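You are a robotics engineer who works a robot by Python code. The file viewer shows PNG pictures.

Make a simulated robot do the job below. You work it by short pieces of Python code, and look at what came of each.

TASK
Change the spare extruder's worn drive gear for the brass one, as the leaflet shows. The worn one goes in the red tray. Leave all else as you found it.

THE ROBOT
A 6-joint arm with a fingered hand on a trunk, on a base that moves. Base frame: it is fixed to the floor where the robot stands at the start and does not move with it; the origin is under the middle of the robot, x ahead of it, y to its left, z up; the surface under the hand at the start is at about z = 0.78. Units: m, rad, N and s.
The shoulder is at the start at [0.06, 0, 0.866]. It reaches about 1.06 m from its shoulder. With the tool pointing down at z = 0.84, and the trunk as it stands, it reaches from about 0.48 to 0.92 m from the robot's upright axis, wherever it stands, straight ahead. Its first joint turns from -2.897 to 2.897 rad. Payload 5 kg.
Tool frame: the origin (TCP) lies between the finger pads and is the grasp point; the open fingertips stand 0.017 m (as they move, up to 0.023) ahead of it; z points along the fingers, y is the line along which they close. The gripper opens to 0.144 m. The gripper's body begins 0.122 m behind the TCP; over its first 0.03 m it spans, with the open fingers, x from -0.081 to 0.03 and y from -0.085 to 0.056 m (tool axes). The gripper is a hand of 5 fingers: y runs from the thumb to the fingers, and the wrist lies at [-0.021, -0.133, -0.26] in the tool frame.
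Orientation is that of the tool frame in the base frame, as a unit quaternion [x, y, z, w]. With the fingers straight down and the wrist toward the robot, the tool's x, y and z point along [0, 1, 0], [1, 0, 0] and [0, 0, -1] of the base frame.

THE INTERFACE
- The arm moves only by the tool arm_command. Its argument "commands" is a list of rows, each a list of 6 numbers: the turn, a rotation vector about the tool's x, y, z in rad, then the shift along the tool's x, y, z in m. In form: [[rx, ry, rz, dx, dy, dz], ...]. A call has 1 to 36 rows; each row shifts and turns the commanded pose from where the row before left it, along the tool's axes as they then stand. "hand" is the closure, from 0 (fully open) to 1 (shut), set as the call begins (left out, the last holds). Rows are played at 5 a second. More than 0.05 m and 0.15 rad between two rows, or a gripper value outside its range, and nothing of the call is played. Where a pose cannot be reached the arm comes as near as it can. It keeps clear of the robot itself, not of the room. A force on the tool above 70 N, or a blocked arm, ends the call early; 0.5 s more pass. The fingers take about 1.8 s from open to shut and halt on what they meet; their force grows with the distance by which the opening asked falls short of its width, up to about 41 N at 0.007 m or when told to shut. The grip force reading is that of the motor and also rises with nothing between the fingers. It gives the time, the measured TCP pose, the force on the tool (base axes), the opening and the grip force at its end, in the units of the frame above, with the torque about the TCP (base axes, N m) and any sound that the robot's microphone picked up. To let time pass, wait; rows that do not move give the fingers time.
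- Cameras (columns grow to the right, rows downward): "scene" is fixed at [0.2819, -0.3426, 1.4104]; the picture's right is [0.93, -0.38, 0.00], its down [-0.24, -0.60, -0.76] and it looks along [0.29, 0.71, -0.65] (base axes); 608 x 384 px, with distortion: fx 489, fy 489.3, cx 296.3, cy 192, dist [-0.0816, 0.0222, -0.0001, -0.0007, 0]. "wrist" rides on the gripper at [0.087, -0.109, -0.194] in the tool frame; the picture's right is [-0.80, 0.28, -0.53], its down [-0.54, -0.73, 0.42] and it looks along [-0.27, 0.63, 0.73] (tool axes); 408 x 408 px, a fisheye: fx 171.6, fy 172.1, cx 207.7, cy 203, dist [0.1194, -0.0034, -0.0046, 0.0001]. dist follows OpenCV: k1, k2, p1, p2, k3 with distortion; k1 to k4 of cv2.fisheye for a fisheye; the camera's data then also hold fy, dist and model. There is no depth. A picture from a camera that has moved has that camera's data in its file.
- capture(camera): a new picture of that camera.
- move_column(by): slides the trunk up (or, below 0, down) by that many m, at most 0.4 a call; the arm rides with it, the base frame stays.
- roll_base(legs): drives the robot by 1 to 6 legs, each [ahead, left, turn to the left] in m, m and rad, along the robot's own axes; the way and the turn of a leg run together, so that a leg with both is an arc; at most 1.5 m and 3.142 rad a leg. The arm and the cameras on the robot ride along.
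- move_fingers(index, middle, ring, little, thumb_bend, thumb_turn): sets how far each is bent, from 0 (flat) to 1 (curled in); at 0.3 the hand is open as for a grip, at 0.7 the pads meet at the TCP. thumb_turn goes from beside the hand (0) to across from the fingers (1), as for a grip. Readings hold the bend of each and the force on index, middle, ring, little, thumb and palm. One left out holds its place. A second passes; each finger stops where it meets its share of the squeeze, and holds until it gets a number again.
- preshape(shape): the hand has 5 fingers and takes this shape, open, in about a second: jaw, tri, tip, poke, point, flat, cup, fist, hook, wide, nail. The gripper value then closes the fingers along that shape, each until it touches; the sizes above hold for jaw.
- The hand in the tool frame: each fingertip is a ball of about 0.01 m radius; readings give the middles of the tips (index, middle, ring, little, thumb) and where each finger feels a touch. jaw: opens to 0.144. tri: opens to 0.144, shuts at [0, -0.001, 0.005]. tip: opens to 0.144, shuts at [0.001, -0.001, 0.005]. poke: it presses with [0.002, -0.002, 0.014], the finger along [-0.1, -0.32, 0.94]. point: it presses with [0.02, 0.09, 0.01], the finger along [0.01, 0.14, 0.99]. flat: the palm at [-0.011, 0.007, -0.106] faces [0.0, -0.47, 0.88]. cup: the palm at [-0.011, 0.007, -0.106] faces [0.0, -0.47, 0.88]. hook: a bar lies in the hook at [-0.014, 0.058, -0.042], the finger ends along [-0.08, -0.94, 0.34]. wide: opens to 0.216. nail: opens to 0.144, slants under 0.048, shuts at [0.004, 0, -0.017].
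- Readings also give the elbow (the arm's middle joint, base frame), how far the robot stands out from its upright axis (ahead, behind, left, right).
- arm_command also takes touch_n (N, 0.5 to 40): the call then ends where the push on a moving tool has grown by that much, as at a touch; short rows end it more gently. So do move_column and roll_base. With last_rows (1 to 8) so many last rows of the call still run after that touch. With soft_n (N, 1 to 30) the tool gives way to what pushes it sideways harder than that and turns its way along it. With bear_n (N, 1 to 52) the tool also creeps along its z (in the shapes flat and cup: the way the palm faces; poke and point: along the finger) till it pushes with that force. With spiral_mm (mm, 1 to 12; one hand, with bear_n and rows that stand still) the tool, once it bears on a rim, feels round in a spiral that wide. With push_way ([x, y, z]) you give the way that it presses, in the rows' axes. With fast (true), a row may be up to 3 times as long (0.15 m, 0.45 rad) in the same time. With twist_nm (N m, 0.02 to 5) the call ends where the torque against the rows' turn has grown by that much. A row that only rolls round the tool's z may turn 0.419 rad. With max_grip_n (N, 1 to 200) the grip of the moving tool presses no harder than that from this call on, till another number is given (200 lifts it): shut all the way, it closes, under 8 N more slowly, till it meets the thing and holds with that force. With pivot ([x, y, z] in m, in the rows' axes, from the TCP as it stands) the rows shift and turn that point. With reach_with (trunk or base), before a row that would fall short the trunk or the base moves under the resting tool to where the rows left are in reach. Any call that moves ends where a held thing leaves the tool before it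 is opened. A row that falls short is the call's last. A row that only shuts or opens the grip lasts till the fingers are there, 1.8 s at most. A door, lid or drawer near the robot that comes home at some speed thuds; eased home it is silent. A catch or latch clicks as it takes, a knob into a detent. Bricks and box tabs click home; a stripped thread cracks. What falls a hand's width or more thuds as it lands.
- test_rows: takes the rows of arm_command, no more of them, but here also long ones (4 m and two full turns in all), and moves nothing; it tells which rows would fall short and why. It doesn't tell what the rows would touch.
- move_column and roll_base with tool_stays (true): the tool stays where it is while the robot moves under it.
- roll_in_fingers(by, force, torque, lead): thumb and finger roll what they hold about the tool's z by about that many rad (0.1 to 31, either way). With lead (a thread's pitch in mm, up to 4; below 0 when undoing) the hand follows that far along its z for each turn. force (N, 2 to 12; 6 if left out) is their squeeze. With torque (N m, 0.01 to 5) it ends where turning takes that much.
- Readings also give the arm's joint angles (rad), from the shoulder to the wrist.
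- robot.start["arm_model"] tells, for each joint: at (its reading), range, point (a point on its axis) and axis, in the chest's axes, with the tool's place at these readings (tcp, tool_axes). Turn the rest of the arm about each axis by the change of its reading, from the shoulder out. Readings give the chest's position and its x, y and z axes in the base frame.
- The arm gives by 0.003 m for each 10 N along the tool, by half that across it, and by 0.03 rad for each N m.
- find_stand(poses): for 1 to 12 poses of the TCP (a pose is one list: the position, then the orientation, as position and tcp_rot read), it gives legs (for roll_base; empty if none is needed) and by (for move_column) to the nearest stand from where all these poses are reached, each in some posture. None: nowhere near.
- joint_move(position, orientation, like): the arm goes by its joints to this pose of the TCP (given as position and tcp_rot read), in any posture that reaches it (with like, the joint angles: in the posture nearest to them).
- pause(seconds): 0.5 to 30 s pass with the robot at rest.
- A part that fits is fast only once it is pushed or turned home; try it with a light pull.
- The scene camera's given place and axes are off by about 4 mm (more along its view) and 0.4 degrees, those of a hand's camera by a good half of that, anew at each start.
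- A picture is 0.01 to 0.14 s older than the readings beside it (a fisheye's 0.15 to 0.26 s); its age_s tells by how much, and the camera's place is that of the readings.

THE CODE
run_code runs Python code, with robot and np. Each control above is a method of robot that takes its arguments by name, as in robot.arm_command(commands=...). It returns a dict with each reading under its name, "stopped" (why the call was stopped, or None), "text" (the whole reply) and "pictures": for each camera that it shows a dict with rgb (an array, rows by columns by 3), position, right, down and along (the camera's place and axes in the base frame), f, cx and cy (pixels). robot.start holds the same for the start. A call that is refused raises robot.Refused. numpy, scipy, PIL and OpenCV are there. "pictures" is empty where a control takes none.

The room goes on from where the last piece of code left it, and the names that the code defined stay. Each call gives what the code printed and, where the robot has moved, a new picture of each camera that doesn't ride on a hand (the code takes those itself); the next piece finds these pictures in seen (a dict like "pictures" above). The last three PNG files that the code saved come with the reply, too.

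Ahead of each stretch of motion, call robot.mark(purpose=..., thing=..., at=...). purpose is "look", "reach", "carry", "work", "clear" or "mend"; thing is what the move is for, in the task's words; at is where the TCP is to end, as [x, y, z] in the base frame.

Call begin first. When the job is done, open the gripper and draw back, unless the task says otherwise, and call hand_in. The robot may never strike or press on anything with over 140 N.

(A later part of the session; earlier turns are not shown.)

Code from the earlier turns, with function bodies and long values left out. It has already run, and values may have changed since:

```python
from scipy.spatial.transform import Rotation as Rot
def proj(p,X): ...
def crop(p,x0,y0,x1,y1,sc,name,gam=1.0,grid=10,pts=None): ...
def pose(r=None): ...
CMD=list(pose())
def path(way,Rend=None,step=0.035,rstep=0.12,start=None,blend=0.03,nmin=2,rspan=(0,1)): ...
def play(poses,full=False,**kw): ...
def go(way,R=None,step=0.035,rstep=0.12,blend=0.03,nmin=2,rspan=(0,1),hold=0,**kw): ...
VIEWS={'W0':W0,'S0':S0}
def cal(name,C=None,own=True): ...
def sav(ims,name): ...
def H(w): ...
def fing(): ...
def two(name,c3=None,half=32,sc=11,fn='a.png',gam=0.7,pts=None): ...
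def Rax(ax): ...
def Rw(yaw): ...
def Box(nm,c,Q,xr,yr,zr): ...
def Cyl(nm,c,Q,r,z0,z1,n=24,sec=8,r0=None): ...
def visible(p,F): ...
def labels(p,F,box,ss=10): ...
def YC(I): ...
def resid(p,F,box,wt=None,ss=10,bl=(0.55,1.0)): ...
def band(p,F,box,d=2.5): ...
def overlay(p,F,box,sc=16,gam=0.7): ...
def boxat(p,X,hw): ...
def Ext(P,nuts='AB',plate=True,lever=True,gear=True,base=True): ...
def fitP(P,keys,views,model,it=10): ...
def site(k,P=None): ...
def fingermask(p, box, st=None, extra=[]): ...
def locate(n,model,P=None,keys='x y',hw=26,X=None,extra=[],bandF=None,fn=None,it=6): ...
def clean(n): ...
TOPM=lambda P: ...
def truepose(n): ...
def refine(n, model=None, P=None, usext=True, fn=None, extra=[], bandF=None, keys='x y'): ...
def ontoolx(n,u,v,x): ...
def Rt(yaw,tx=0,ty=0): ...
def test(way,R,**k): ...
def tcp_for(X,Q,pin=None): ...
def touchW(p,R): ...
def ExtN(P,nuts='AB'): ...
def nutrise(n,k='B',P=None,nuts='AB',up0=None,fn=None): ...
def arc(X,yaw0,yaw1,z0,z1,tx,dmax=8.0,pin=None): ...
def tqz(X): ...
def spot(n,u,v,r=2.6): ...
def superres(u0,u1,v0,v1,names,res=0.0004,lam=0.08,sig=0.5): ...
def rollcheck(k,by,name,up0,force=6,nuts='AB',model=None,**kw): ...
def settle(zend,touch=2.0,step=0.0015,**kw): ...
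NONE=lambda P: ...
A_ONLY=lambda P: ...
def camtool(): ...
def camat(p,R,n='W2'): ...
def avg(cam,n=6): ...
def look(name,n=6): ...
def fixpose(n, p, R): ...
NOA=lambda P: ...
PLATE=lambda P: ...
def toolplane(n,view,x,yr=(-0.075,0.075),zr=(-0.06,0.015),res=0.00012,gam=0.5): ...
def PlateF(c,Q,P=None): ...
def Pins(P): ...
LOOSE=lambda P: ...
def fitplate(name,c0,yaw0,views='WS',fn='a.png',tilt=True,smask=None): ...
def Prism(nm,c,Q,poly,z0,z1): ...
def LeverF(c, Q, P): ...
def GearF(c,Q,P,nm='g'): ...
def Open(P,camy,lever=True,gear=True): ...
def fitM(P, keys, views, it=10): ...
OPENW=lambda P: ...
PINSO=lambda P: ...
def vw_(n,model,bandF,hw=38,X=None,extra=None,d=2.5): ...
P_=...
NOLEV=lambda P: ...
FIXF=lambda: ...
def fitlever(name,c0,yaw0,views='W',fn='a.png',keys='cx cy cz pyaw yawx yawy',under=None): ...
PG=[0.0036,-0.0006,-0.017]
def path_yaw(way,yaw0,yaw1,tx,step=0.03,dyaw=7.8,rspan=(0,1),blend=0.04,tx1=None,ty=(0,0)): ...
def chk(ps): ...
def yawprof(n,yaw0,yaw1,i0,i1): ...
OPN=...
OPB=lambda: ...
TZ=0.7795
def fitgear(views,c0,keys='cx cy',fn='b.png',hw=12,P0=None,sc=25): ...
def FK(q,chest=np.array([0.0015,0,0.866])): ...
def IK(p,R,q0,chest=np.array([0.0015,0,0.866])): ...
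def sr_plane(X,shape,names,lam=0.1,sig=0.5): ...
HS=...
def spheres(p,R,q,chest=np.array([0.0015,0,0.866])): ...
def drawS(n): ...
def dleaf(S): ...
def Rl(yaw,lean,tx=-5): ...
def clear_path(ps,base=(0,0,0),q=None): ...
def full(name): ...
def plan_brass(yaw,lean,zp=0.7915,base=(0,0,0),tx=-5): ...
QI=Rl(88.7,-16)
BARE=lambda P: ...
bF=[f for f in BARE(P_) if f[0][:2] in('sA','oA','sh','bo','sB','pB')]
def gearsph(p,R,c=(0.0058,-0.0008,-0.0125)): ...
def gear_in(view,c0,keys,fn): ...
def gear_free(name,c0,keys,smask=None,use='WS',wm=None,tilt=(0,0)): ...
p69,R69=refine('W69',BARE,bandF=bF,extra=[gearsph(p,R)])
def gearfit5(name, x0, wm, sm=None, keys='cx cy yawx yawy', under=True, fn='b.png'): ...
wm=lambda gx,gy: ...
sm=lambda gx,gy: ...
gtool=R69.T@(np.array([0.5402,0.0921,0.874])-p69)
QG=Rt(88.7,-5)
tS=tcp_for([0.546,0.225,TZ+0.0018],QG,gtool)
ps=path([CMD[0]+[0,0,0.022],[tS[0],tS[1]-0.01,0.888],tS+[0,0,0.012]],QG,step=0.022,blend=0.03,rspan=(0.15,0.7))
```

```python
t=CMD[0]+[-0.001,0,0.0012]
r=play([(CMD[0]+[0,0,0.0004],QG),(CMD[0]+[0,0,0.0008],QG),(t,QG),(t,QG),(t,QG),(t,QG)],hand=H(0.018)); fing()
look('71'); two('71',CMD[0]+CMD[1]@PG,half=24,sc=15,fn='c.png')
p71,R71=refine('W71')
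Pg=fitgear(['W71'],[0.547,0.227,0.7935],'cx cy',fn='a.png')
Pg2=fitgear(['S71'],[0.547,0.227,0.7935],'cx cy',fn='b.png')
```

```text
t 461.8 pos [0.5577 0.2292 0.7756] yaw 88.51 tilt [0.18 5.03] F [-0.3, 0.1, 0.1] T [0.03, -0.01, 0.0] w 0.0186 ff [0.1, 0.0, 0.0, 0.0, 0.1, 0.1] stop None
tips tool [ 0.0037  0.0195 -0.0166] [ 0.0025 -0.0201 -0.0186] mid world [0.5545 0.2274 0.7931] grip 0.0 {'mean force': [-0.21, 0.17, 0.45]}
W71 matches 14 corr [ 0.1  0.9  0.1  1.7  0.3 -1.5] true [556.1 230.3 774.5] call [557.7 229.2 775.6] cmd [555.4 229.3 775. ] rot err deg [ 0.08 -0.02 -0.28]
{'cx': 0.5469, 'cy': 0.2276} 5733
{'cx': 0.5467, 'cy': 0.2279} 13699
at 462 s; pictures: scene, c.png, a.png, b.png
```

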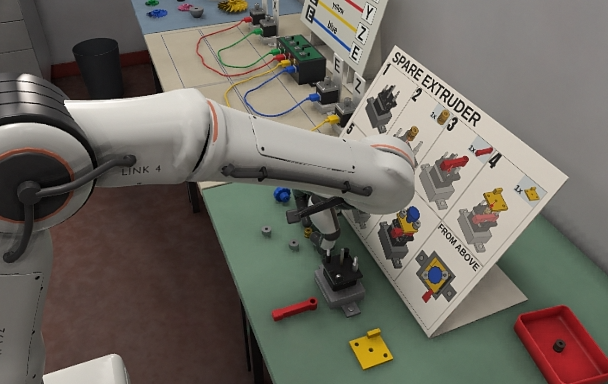

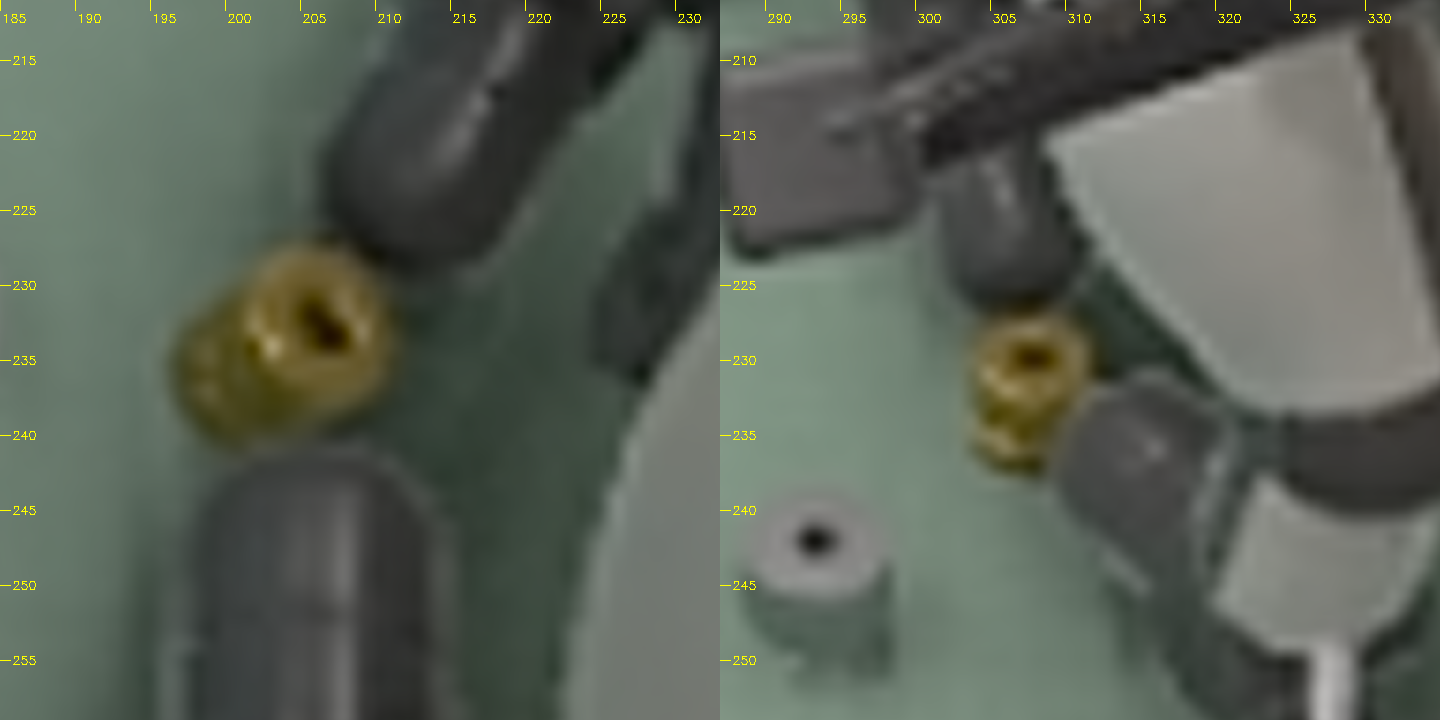

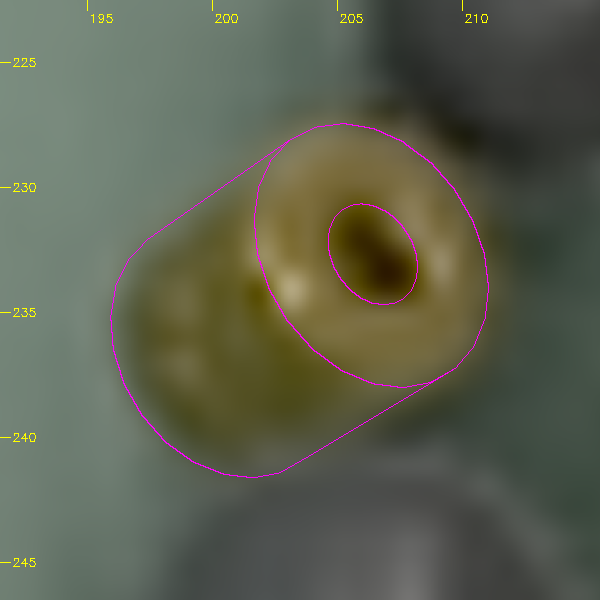

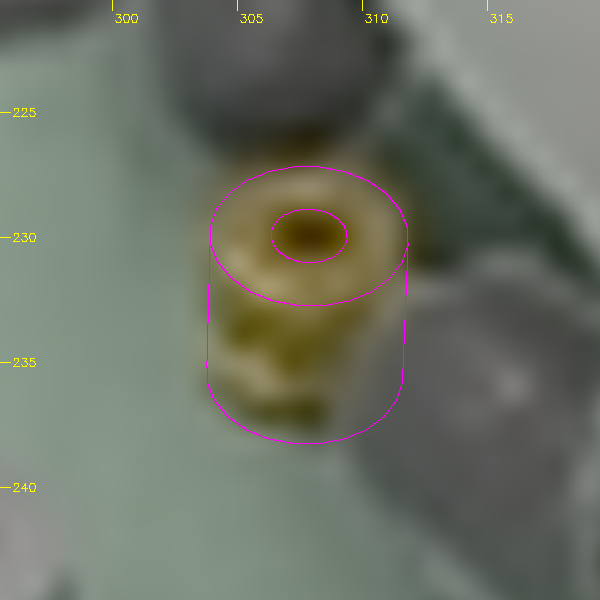

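```python
CMD[:]=p71.copy(),QG
for n,v in VIEWS.items():
    if n[0]=='W' and int(''.join(ch for ch in n if ch.isdigit()) or 0)>=50: print(n,np.array(v['state']['position']),v['state']['width'],v['state'].get('touch'))
t=tcp_for([0.5468,0.2277,0.7915],QG,[0.0034,-0.0008,-0.017]); t[2]=p71[2]; print(t)
go([t],nmin=3,hold=1)
r=settle(0.7725,touch=1.5,step=0.0007); fing()
look('72'); p72,R72=refine('W72')
Pg=fitgear(['W72'],[0.5468,0.2277,0.7935],'cx cy',fn='a.png')
print('tool',R72.T@(np.array([Pg['cx'],Pg['cy'],0.791])-p72))
```

```text
W50 [0.5043 0.0797 0.8675] 0.01 [[0.0031, 0.0075, -0.017], None, None, None, [0.0031, -0.0069, -0.0174]]
W51 [0.4364 0.0815 0.7745] 0.01 [[0.0041, 0.0073, -0.0171], None, None, None, [0.0029, -0.0069, -0.0173]]
W52 [0.4364 0.0815 0.7747] 0.0177 [None, None, None, None, [0.002, -0.0221, -0.008]]
W53 [0.5471 0.0976 0.875 ] 0.0184 None
W54 [0.5468 0.096  0.8357] 0.0184 None
W55 [0.5471 0.0957 0.8314] 0.0113 [[0.0027, 0.0079, -0.017], None, None, None, [0.0039, -0.0073, -0.0178]]
W56 [0.5473 0.0965 0.8353] 0.0103 [[0.0029, 0.0072, -0.0167], None, None, None, [0.0052, -0.0068, -0.0185]]
W57 [0.5465 0.0984 0.8751] 0.0099 [[0.0035, 0.0071, -0.0168], None, None, None, [0.0052, -0.0073, -0.0183]]
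W58 [ 0.7954 -0.1305  0.8215] 0.0091 [[0.0036, 0.0075, -0.0166], None, None, None, [0.0051, -0.0075, -0.0182]]
W59 [ 0.7954 -0.1305  0.8215] 0.0091 [[0.0036, 0.0075, -0.0166], None, None, None, [0.0051, -0.0075, -0.0182]]
W60 [ 0.7967 -0.1286  0.7831] 0.0091 [[0.0021, 0.0063, -0.0166], None, None, None, [0.0048, -0.0067, -0.0176]]
W61 [ 0.7961 -0.1298  0.8316] 0.0171 None
W62 [0.9224 0.0146 0.8172] 0.02 None
W63 [0.9314 0.0345 0.7845] 0.02 None
W64 [0.93   0.0349 0.7786] 0.0207 [None, None, None, None, [0.0108, -0.0151, -0.0074]]
W65 [0.9304 0.0357 0.7764] 0.0095 [[0.0073, 0.0062, -0.0161], None, None, None, [0.0064, -0.0092, -0.0172]]
W66 [0.929  0.0347 0.8059] 0.009 [[0.0059, 0.0055, -0.0166], None, None, None, [0.0066, -0.0079, -0.0185]]
W67 [0.5525 0.0983 0.8809] 0.0089 [[0.0056, 0.0066, -0.0173], None, None, None, [0.0061, -0.0081, -0.0193]]
W68 [0.5525 0.0948 0.8714] 0.008 [[0.0074, 0.0061, -0.0178], None, None, None, [0.0071, -0.0072, -0.0183]]
W69 [0.5532 0.0961 0.8679] 0.0078 [[0.007, 0.006, -0.0177], None, None, None, [0.007, -0.0065, -0.0184]]
W70 [0.5574 0.2297 0.7738] 0.0073 [[0.0074, 0.0054, -0.017], None, None, None, [0.0062, -0.0065, -0.0166]]
W71 [0.5577 0.2292 0.7756] 0.0186 None
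[0.55025082 0.22990088 0.77447883]
t 462.8 pos [0.5514 0.2282 0.7755] yaw 88.51 tilt [0.18 5.03] F [0.4, -0.1, 1.4] T [0.0, 0.03, -0.02] w 0.0188 ff [0.0, 0.0, 0.1, 0.0, 0.4, 0.0] stop None
t 463.7 pos [0.5516 0.228  0.7757] yaw 88.51 tilt [0.18 4.92] F [-0.3, 0.8, 0.7] T [-0.05, 0.0, -0.01] w 0.0186 ff [0.0, 0.1, 0.1, 0.1, 1.3, 0.1] stop stopped in row 2: the force on the tool changed by as much as was asked; the commanded pose now lies on the row's line, as far along as the tool got
tips tool [ 0.0037  0.0195 -0.0166] [ 0.0032 -0.021  -0.0186] mid world [0.5481 0.2258 0.7932] grip 0.1 {'touch': [None, None, None, None, [0.0027, -0.021, -0.0066]]}
frame diffs [0.32, 0.43, 0.7, 0.48, 0.8, 0.46, 0.58]
W72 matches 9 corr [-0.9  0.8 -1.3  0.3  0.3 -0.4] true [550.4 229.3 774.6] call [551.6 228.  775.7] cmd [550.3 229.9 775.7] rot err deg [ 0.09  0.06 -0.18]
{'cx': 0.5466, 'cy': 0.2276} 4710
tool [ 0.00373945 -0.00031694 -0.01648866]
at 464 s; pictures: scene, a.png
```

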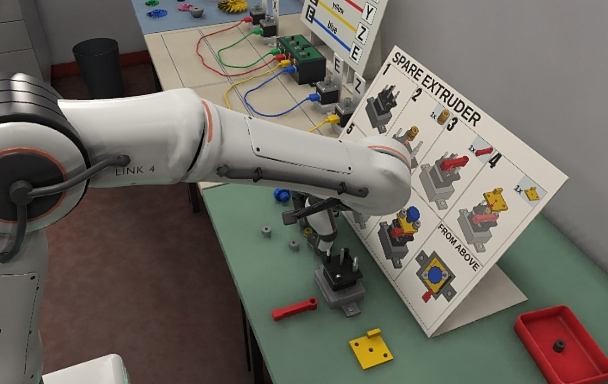

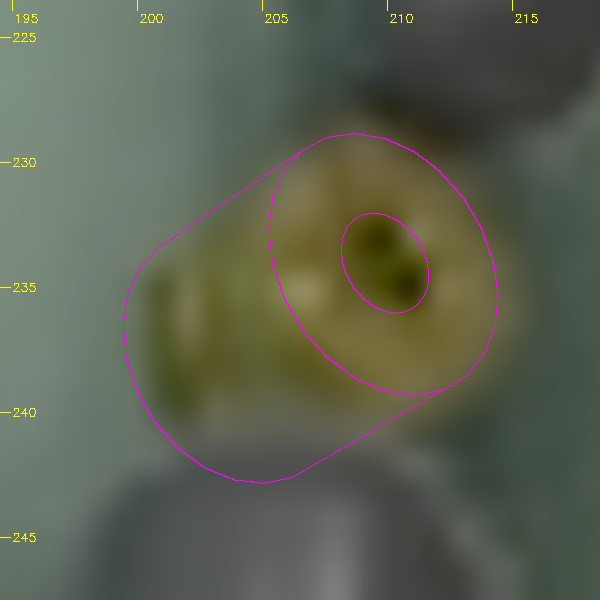

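```python
CMD[:]=np.array([0.5503,0.2296,0.7746]),QG
t=CMD[0]+[0,0,-0.0014]
r=play([(CMD[0]+[0,0,-0.0007],QG),(t,QG),(t,QG),(t,QG),(t,QG)],hand=1.0,max_grip_n=14); fing()
look('73'); two('73',CMD[0]+CMD[1]@PG,half=24,sc=15,fn='c.png'); p73,R73=refine('W73')
sav([crop(cal(n),192,220,224,252,15,None,0.7,5) for n in ('W55','W57','W73')],'a.png')
```

```text
t 465.6 pos [0.55   0.2281 0.7741] yaw 88.51 tilt [0.18 5.03] F [-0.4, -0.2, -0.2] T [-0.02, 0.0, 0.02] w 0.01 ff [11.3, 0.1, 0.1, 0.0, 11.7, 0.0] stop None
tips tool [ 0.0052  0.014  -0.0173] [ 0.0015 -0.0143 -0.0186] mid world [0.5466 0.2265 0.792 ] grip 14.1 {'mean force': [-0.01, -0.33, 0.48], 'touch': [[0.0049, 0.0074, -0.0176], None, None, None, [0.002, -0.0076, -0.0165]]}
W73 matches 14 corr [ 0.1  0.3  0.2  0.6  0.2 -1. ] true [549.5 229.4 773.3] call [550.  228.1 774.1] cmd [550.3 229.6 773.2] rot err deg [ 0.1   0.12 -0.27]
at 466 s; pictures: scene, c.png, a.png
```

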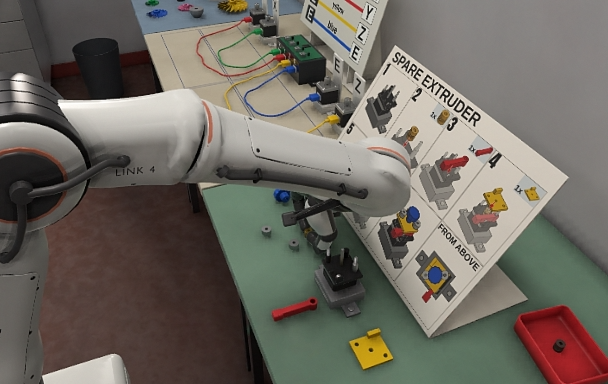

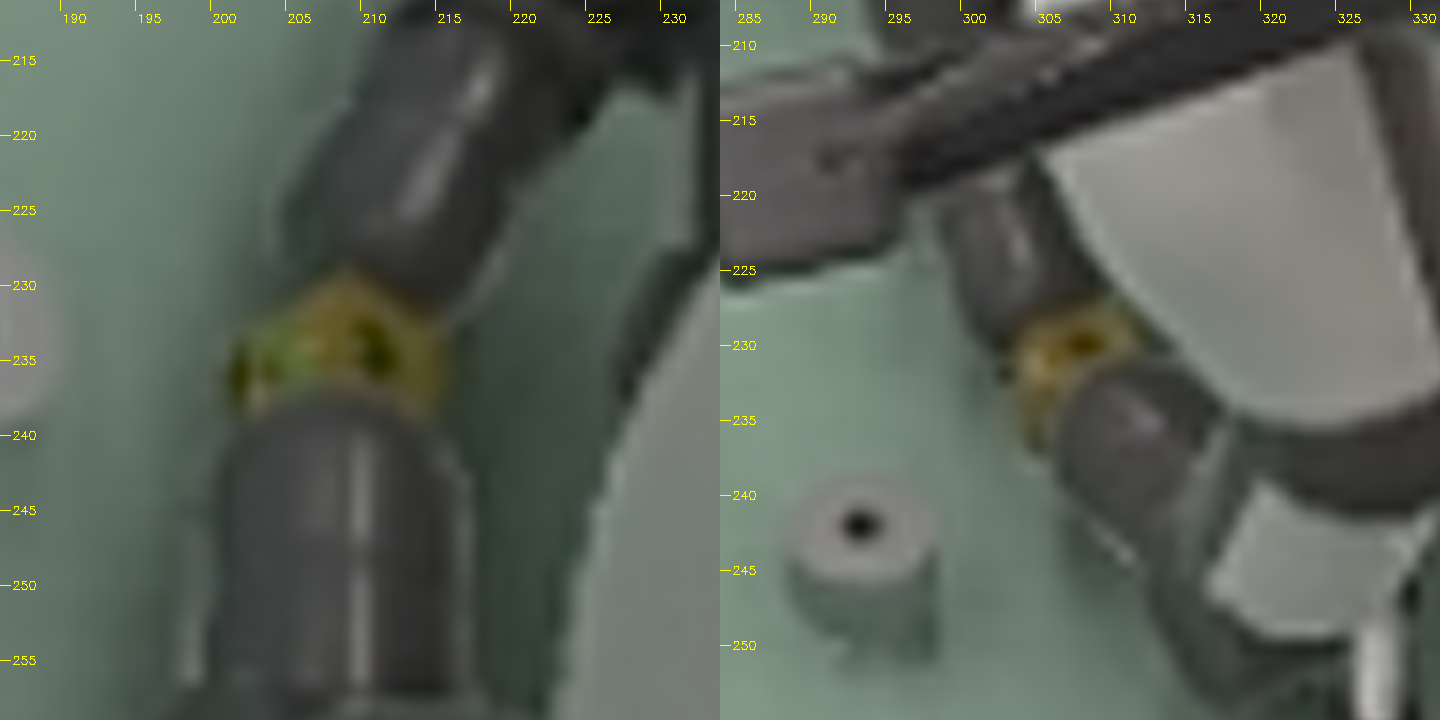

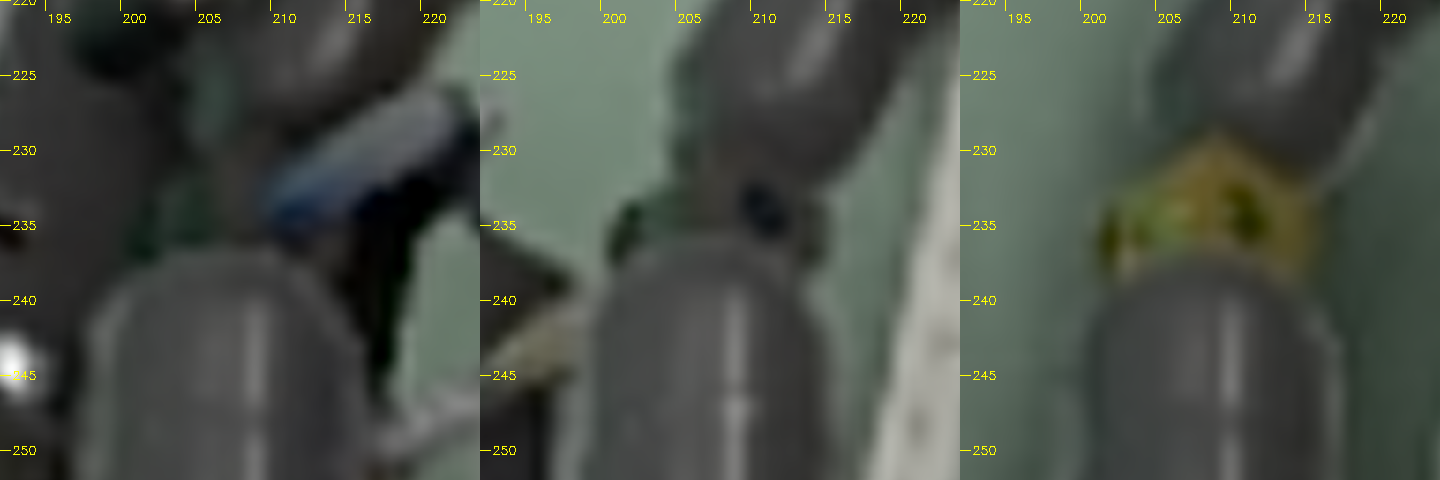

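```python
for n in ('W55','W56','W57'): print(n,truepose(n)[0].round(4),np.degrees(Rot.from_matrix(truepose(n)[1]@QG.T).as_rotvec()).round(2))
pp,RR_=truepose('W57'); p57,R57=refine('W57',BARE,bandF=bF,extra=[gearsph(pp,RR_,(0.0036,-0.0008,-0.013))],fn='a.png')
CMD[:]=np.array([0.5499,0.2295,0.7733]),QG
t=np.array([p57[0],p57[1],0.8755])
robot.mark(purpose='carry',thing='brass drive gear',at=[round(t[0],4),round(t[1],4),0.832])
ps=path([CMD[0]+[0,0,0.03],[t[0],0.205,0.886],[t[0],t[1]+0.02,0.886],t],QG,step=0.022,blend=0.03)
for p,R in ps:
    S=np.array([np.r_[p+R@h[:3],h[3]] for h in HS]); 
    lo=np.array([0.512,0.06,0.78]);hi=np.array([0.572,0.122,0.876]); d=np.linalg.norm(np.maximum(0,np.maximum(lo-S[:,:3],S[:,:3]-hi)),axis=1)-S[:,3]
    print((d.min()*1000).round(),end=' ')
r=play(ps+[ps[-1]]*2); fing()
look('74'); two('74',site('C')+[0,0,0.02],half=24,sc=15,fn='c.png')
p,R=pose(); p74,R74=refine('W74',BARE,bandF=bF,extra=[gearsph(p,R,(0.0036,-0.0008,-0.013))])
sav([crop(cal(n),172,215,222,265,14,None,0.7,5) for n in ('W57','W74')],'b.png')
```

```text
W55 [0.5463 0.0978 0.832 ] [ 0.06  0.35 -0.08]
W56 [0.5464 0.098  0.8356] [ 0.08  0.37 -0.12]
W57 [0.5463 0.0982 0.8755] [ 0.08  0.26 -0.11]
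{'x': 0.5422, 'y': 0.095} 30988
W57 matches 22 corr [ 0.6 -0.7 -0.3 -0.4  1.5 -1. ] true [546.6  98.4 875.6] call [546.5  98.4 875.1] cmd [550.3 229.6 773.2] rot err deg [ 0.11  0.32 -0.14]
28.0 32.0 32.0 31.0 30.0 30.0 24.0 17.0 13.0 13.0 12.0 8.0 5.0 4.0 t 469.1 pos [0.5464 0.0968 0.8757] yaw 88.51 tilt [0.18 5.03] F [0.3, -0.2, 0.1] T [0.0, 0.01, -0.01] w 0.0081 ff [10.3, 0.0, 0.0, 0.0, 10.5, 0.1] stop None
tips tool [ 0.004   0.014  -0.0152] [ 0.0027 -0.0158 -0.0188] mid world [0.543  0.0945 0.8926] grip 14.0 {'mean force': [0.09, 0.05, -0.26], 'touch': [[0.005, 0.007, -0.0161], None, None, None, [0.0022, -0.0071, -0.0155]]}
frame diffs [0.31, 0.3, 0.82, 0.71, 0.69, 0.33, 0.36]
{'x': 0.5425, 'y': 0.095} 32573
W74 matches 21 corr [-1.6  0.3 -0.7  0.2  1.5 -1.6] true [545.6  97.9 875.6] call [546.4  96.8 875.7] cmd [546.6  98.4 875.5] rot err deg [ 0.13  0.11 -0.37]
at 469 s; pictures: scene, a.png, c.png, b.png
```

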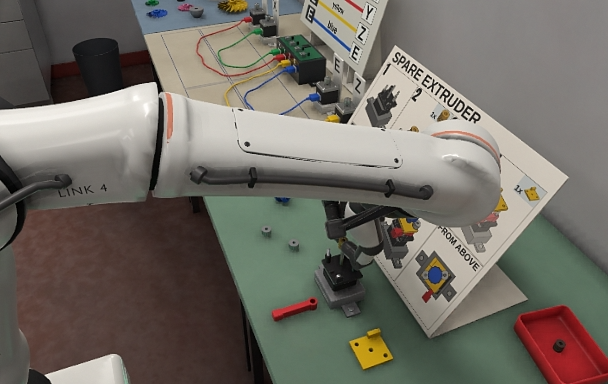

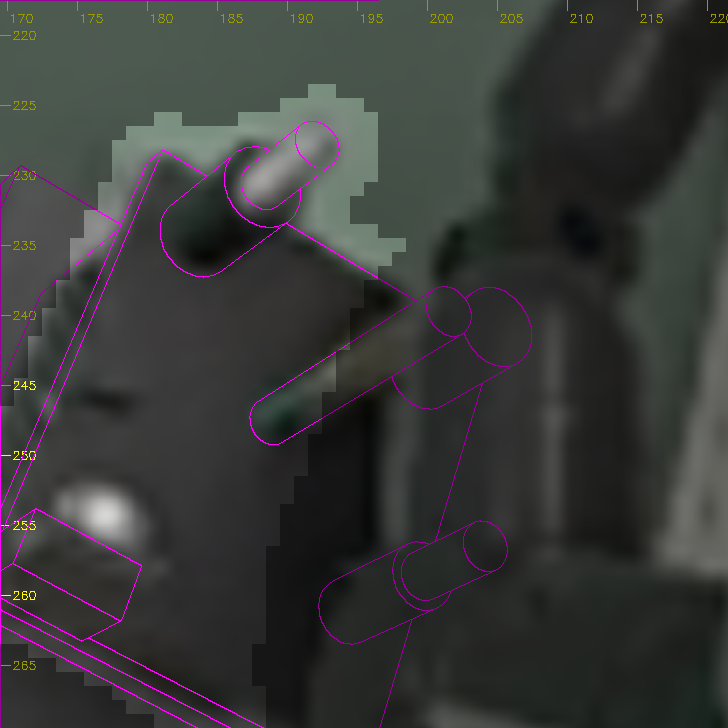

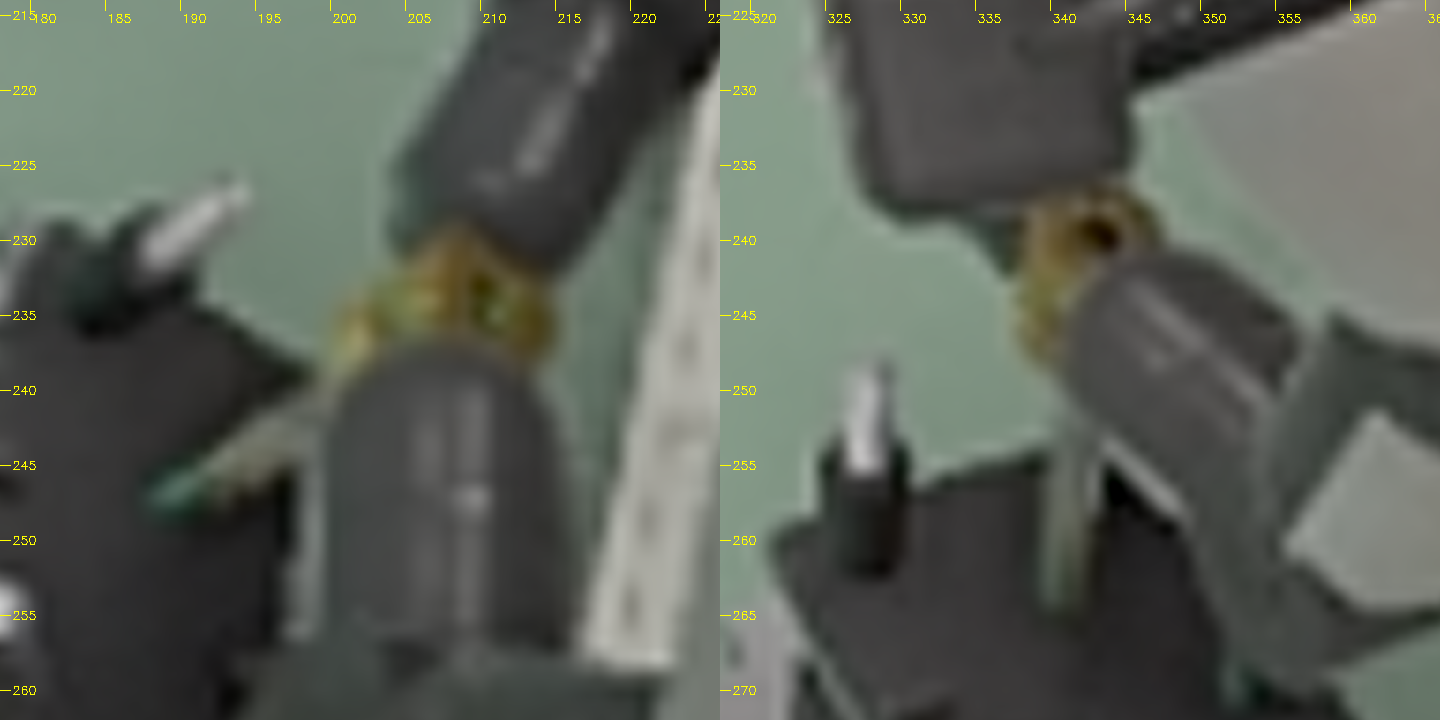

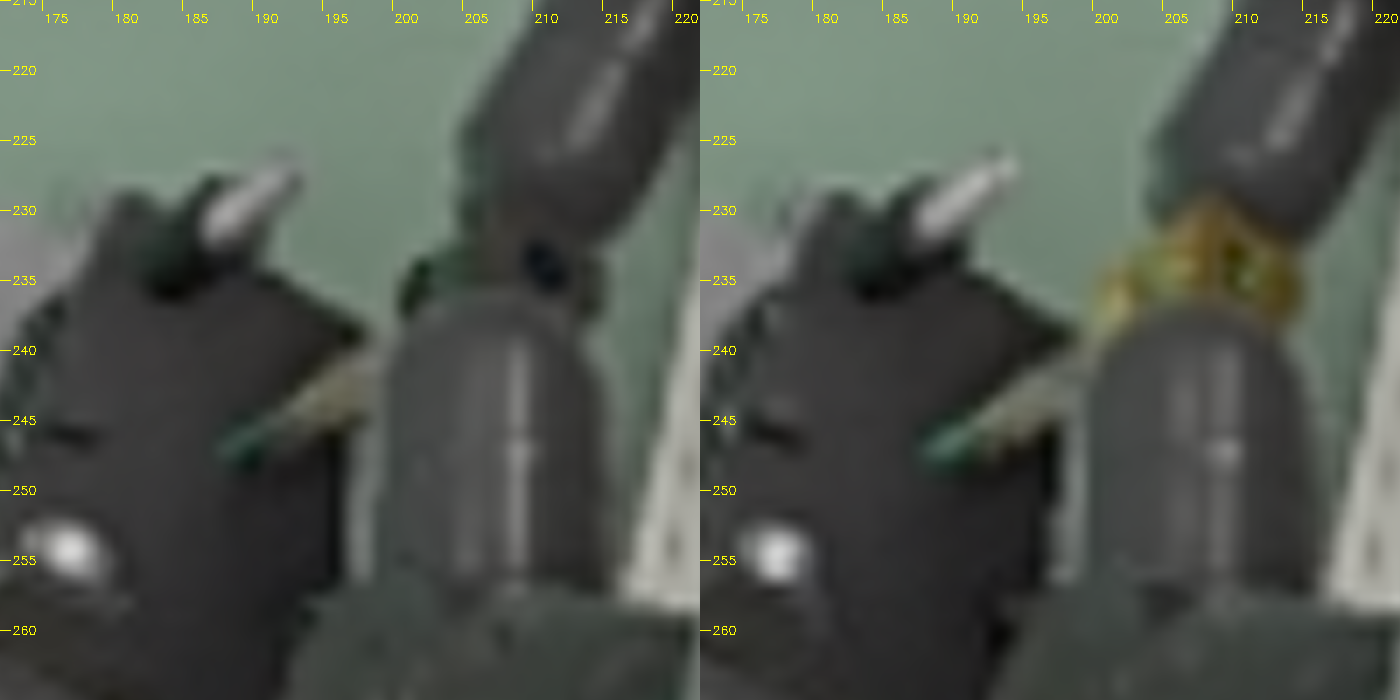

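```python
sav([crop(cal(n),322,228,358,270,18,None,0.6,5,proj(cal(n),np.array([[0.5428,0.0955,z] for z in (0.8393,0.8755,0.8817,0.8957)]))) for n in ('S57','S74')],'b.png')
print(spot('S57',343,239.5,2.2),spot('S74',343,239.5,2.2),proj(cal('S74'),[0.5428,0.0955,0.8957]))
print(spot('W57',210.8,233.8,2.4),spot('W74',210.4,233.8,2.4),spot('W73',210.8,234,2.4),proj(cal('W57'),[0.5428,0.0955,0.8957]),proj(cal('W74'),[0.5428,0.0955,0.8957]))
```

```text
(np.float64(343.11), np.float64(238.89), 22) (np.float64(343.35), np.float64(239.64), 43) [[343.2652645  239.50658093]]
(np.float64(210.93), np.float64(234.04), 19) (np.float64(210.04), np.float64(233.83), 25) (np.float64(211.15), np.float64(234.63), 30) [[210.17822261 234.39020549]] [[210.9028401  234.47007392]]
at 469 s; pictures: b.png
```

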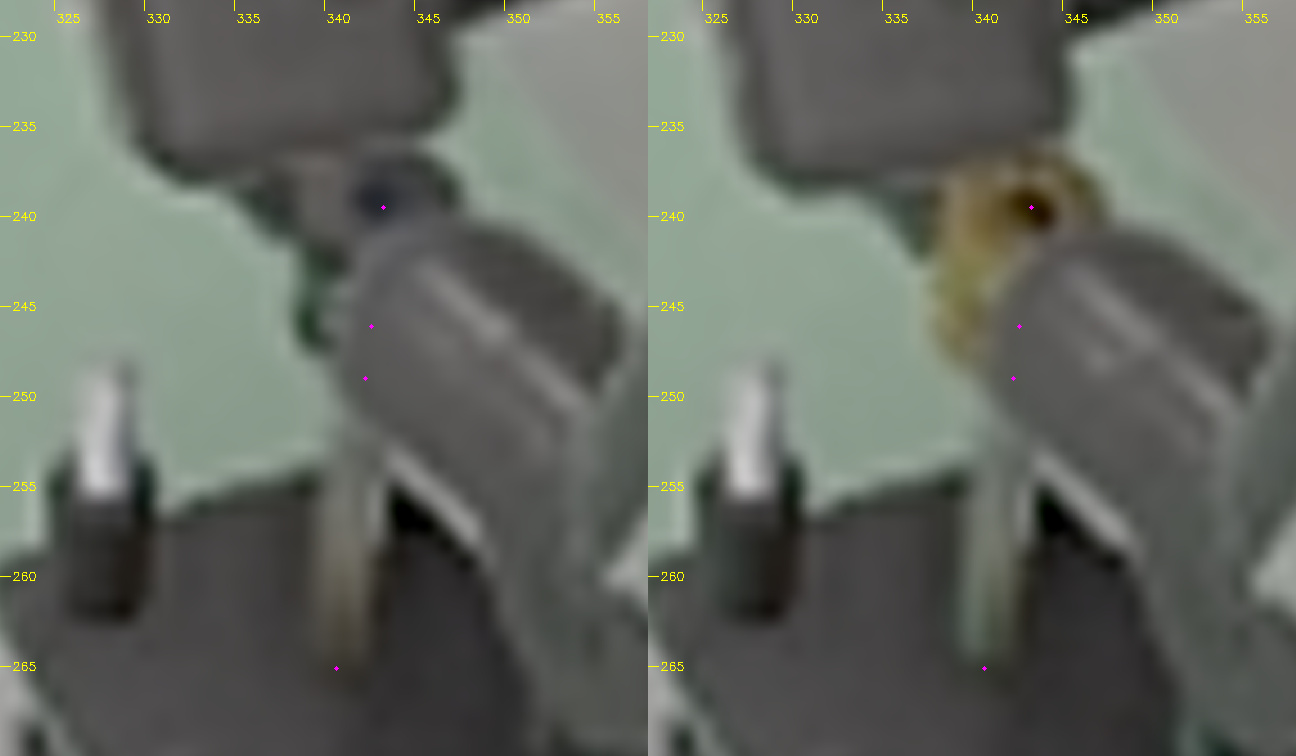

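```python
CMD[:]=p74.copy(),QG
xy=p74[:2]+[0.0009,0.0004]
robot.mark(purpose='work',thing='brass drive gear',at=[round(xy[0],4),round(xy[1],4),0.832])
zs=[0.874,0.8722,0.871]+list(np.arange(0.8704,0.8635,-0.0006))
r=play([(np.r_[xy,z],QG) for z in zs],touch_n=1.3); fing()
if r['stopped']: CMD[:]=np.r_[xy,r['position'][2]],QG
look('75'); two('75',site('C')+[0,0,0.02],half=24,sc=15,fn='c.png')
p,R=pose(); p75,R75=refine('W75',BARE,bandF=bF,extra=[gearsph(p,R,(0.0036,-0.0008,-0.013))])
```

```text
t 472.1 pos [0.5471 0.0968 0.8668] yaw 88.51 tilt [0.18 5.03] F [0.5, 0.4, -0.4] T [0.0, 0.02, -0.03] w 0.0096 ff [11.4, 0.0, 0.0, 0.0, 10.6, 0.0] stop stopped in row 13: the force on the tool changed by as much as was asked; the commanded pose now lies on the row's line, as far along as the tool got
tips tool [ 0.0051  0.0136 -0.0163] [ 0.0042 -0.0165 -0.0195] mid world [0.5424 0.0939 0.8845] grip 13.9 {'touch': [[0.0053, 0.0058, -0.0174], None, None, None, [0.0033, -0.0072, -0.018]]}
{'x': 0.5424, 'y': 0.0948} 32247
W75 matches 19 corr [-1.5  1.8 -0.5  0.3  2.  -1.7] true [547.3  98.1 867.2] call [547.1  96.8 866.8] cmd [546.5  98.3 866.8] rot err deg [ 0.13  0.12 -0.38]
at 472 s; pictures: scene, c.png
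```

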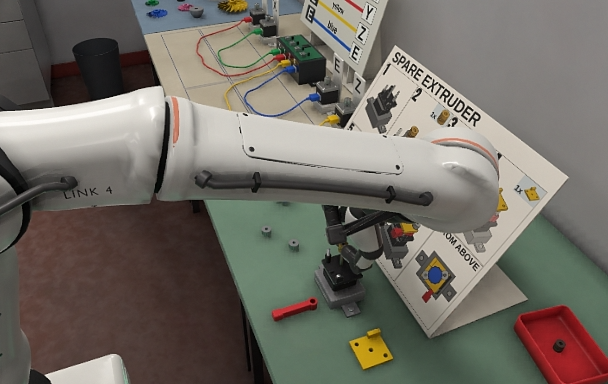

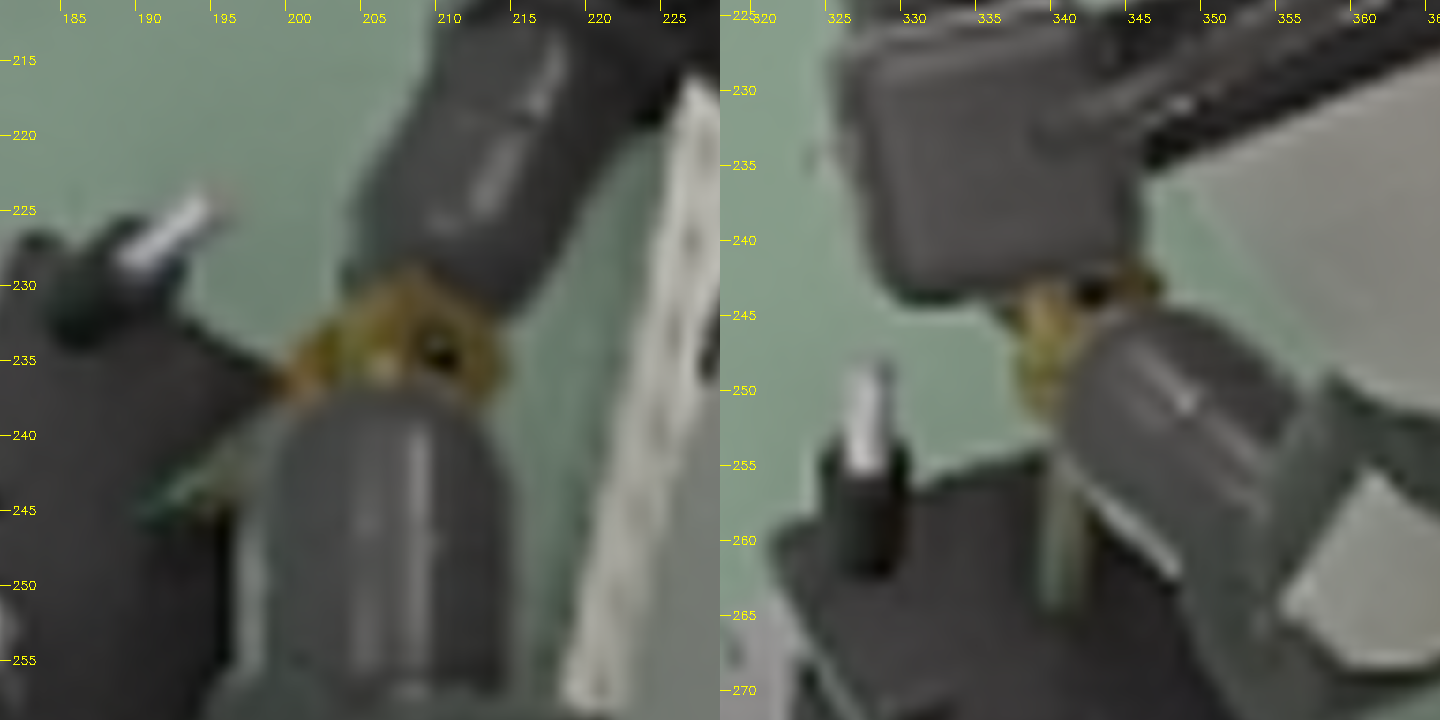

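```python
xy=np.array([0.5468,0.0982]); CMD[:]=p75.copy(),QG
zs=list(np.arange(0.8667,0.8615,-0.0005))
r=play([(np.r_[xy,z],QG) for z in zs],touch_n=2.5); fing()
if r['stopped']: CMD[:]=np.r_[xy,r['position'][2]],QG
look('76'); two('76',site('C')+[0,0,0.02],half=24,sc=15,fn='c.png')
p,R=pose(); p76,R76=refine('W76',BARE,bandF=bF,extra=[gearsph(p,R,(0.0036,-0.0008,-0.013))])
```

```text
t 474.8 pos [0.5481 0.0983 0.8617] yaw 88.51 tilt [0.18 5.03] F [0.5, -0.2, -0.1] T [-0.01, -0.04, -0.03] w 0.0095 ff [10.9, 0.1, 0.0, 0.1, 10.8, 0.1] stop None
tips tool [ 0.0046  0.0141 -0.0171] [ 0.0042 -0.0165 -0.0195] mid world [0.5436 0.0956 0.8798] grip 14.0 {'touch': [[0.0054, 0.0062, -0.0176], None, None, None, [0.0038, -0.0071, -0.0173]]}
frame diffs [0.65, 0.44, 0.67, 0.32, 0.35, 0.32, 0.35]
{'x': 0.5423, 'y': 0.0951} 30151
W76 matches 26 corr [ 0.  -0.1 -0.   1.1  1.6 -1.8] true [547.4  98.8 861.6] call [548.1  98.3 861.7] cmd [546.8  98.2 861.7] rot err deg [ 0.09  0.17 -0.34]
at 475 s; pictures: scene, c.png
```

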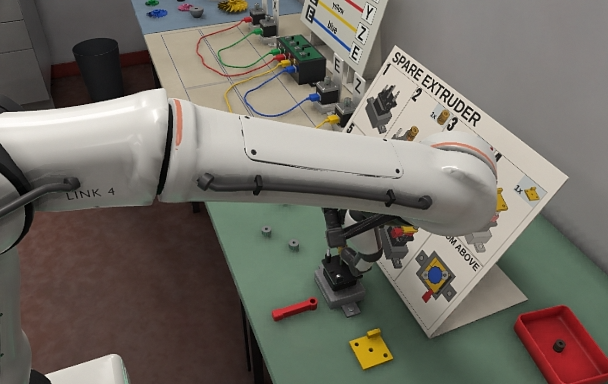

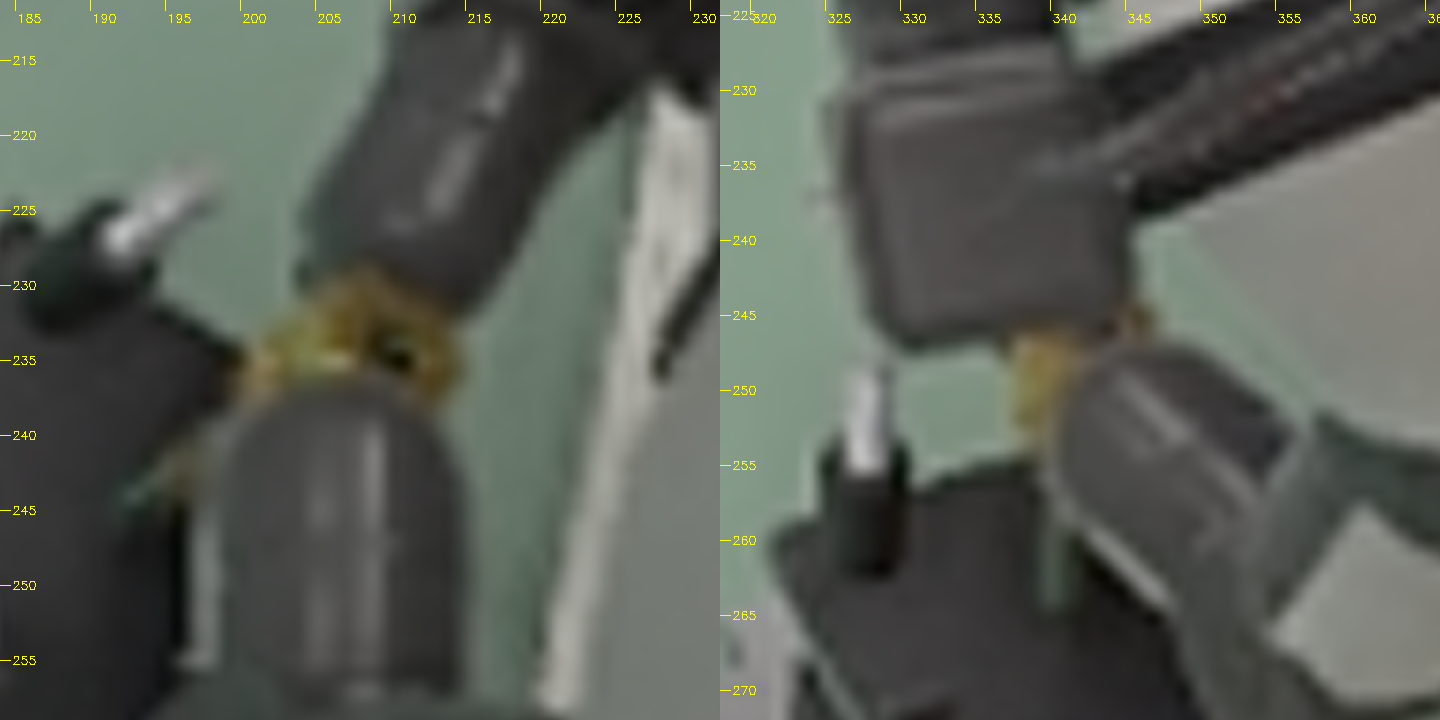

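```python
xy=xy+[-0.0007,-0.0004]
zs=[0.859,0.855,0.851,0.847,0.843,0.840,0.8375,0.8355,0.834,0.833,0.832,0.831,0.830,0.829,0.828]
r=play([(np.r_[xy,z],QG) for z in zs],touch_n=3.5); fing()
if r['stopped']: CMD[:]=np.r_[xy,r['position'][2]],QG
look('77'); two('77',site('C')+[0,0,-0.008],half=24,sc=15,fn='c.png')
p77,R77=refine('W77')
```

```text
t 477.9 pos [0.5467 0.0963 0.8325] yaw 88.51 tilt [0.06 4.92] F [2.5, 1.1, 1.4] T [-0.05, 0.04, -0.05] w 0.0096 ff [11.7, 0.1, 0.0, 0.1, 11.3, 0.0] stop stopped in row 13: the force on the tool changed by as much as was asked; the commanded pose now lies on the row's line, as far along as the tool got
tips tool [ 0.0046  0.0141 -0.0171] [ 0.004  -0.0153 -0.0187] mid world [0.5424 0.0943 0.8503] grip 13.8 {'touch': [[0.0049, 0.0076, -0.0166], None, None, None, [0.0038, -0.0081, -0.0158]]}
frame diffs [0.61, 0.33, 0.38, 0.78, 0.4, 0.47, 0.32]
W77 matches 29 corr [-0.6 -0.2  1.1  1.9 -0.  -2.5] true [546.5  98.6 831.1] call [546.7  96.3 832.5] cmd [546.1  97.8 832.5] rot err deg [ 0.05  0.15 -0.31]
at 478 s; pictures: scene, c.png
```

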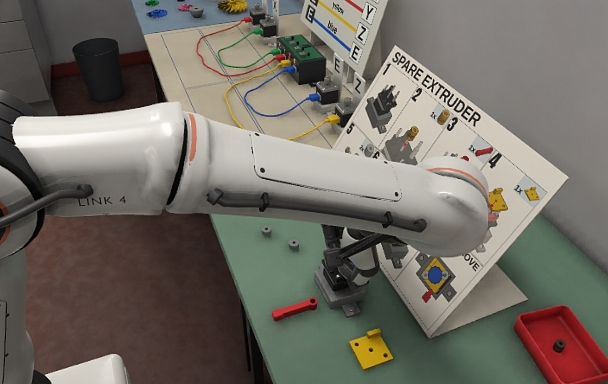

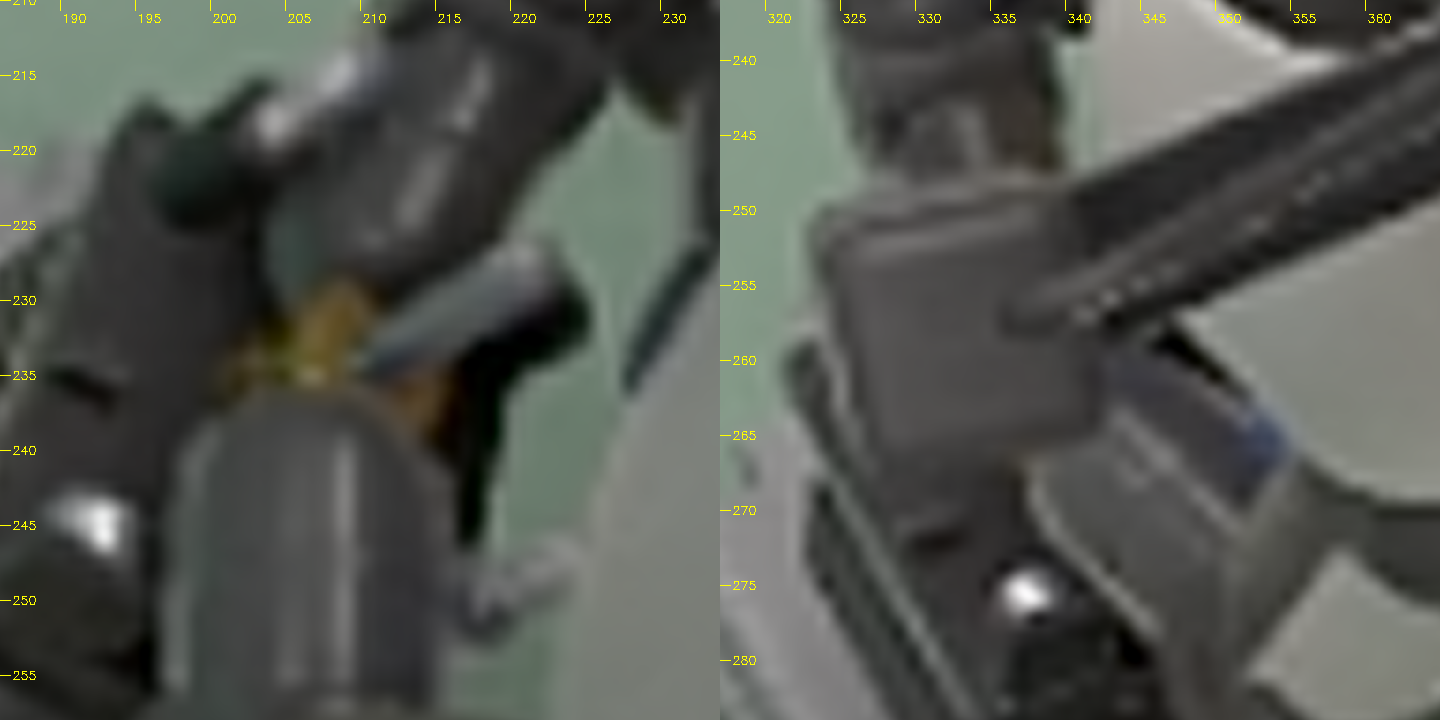

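```python
CMD[:]=np.array([0.5463,0.0981,0.8318]),QG
robot.mark(purpose='clear',thing='brass drive gear',at=[0.5463,0.098,0.878])
r=play([(CMD[0]+[0,0,0.0005],QG)]+[(CMD[0]+[0,0,0.001],QG)]*3,hand=H(0.018)); fing()
r=go([CMD[0]+[0,0,0.0435]],step=0.012,nmin=4,hold=2)
look('78'); p,R=pose(); p78,R78=refine('W78',OPN,bandF=OPB(),fn='a.png')
sav([crop(cal(n),172,215,222,265,14,None,0.6,5) for n in ('W53','W78')],'b.png')
sav([crop(cal(n),315,235,365,285,14,None,0.6,5) for n in ('S53','S78')],'c.png')
```

```text
t 479.8 pos [0.5456 0.0969 0.8325] yaw 88.51 tilt [0.18 5.03] F [1.3, 0.6, -0.8] T [-0.01, 0.03, 0.02] w 0.0192 ff [0.2, 0.0, 0.0, 0.0, 1.9, 0.1] stop None
tips tool [ 0.005   0.0176 -0.017 ] [ 0.0047 -0.0215 -0.0192] mid world [0.5406 0.0935 0.8504] grip 0.1 {'mean force': [1.13, 0.66, 0.52], 'touch': [None, None, None, None, [0.0124, -0.0261, -0.0178]]}
t 481.5 pos [0.5476 0.095  0.8767] yaw 88.51 tilt [0.18 5.03] F [0.2, -0.1, 0.9] T [-0.01, 0.02, -0.03] w 0.0186 ff [0.0, 0.0, 0.1, 0.1, 0.1, 0.1] stop None
{'x': 0.5421, 'y': 0.0951} 35767
W78 matches 21 corr [-0.   0.6 -0.4  1.3  1.1 -1.1] true [546.2  97.9 876.2] call [547.6  95.  876.7] cmd [546.3  98.1 876.3] rot err deg [ 0.07  0.11 -0.37]
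at 482 s; pictures: scene, a.png, b.png, c.png
```

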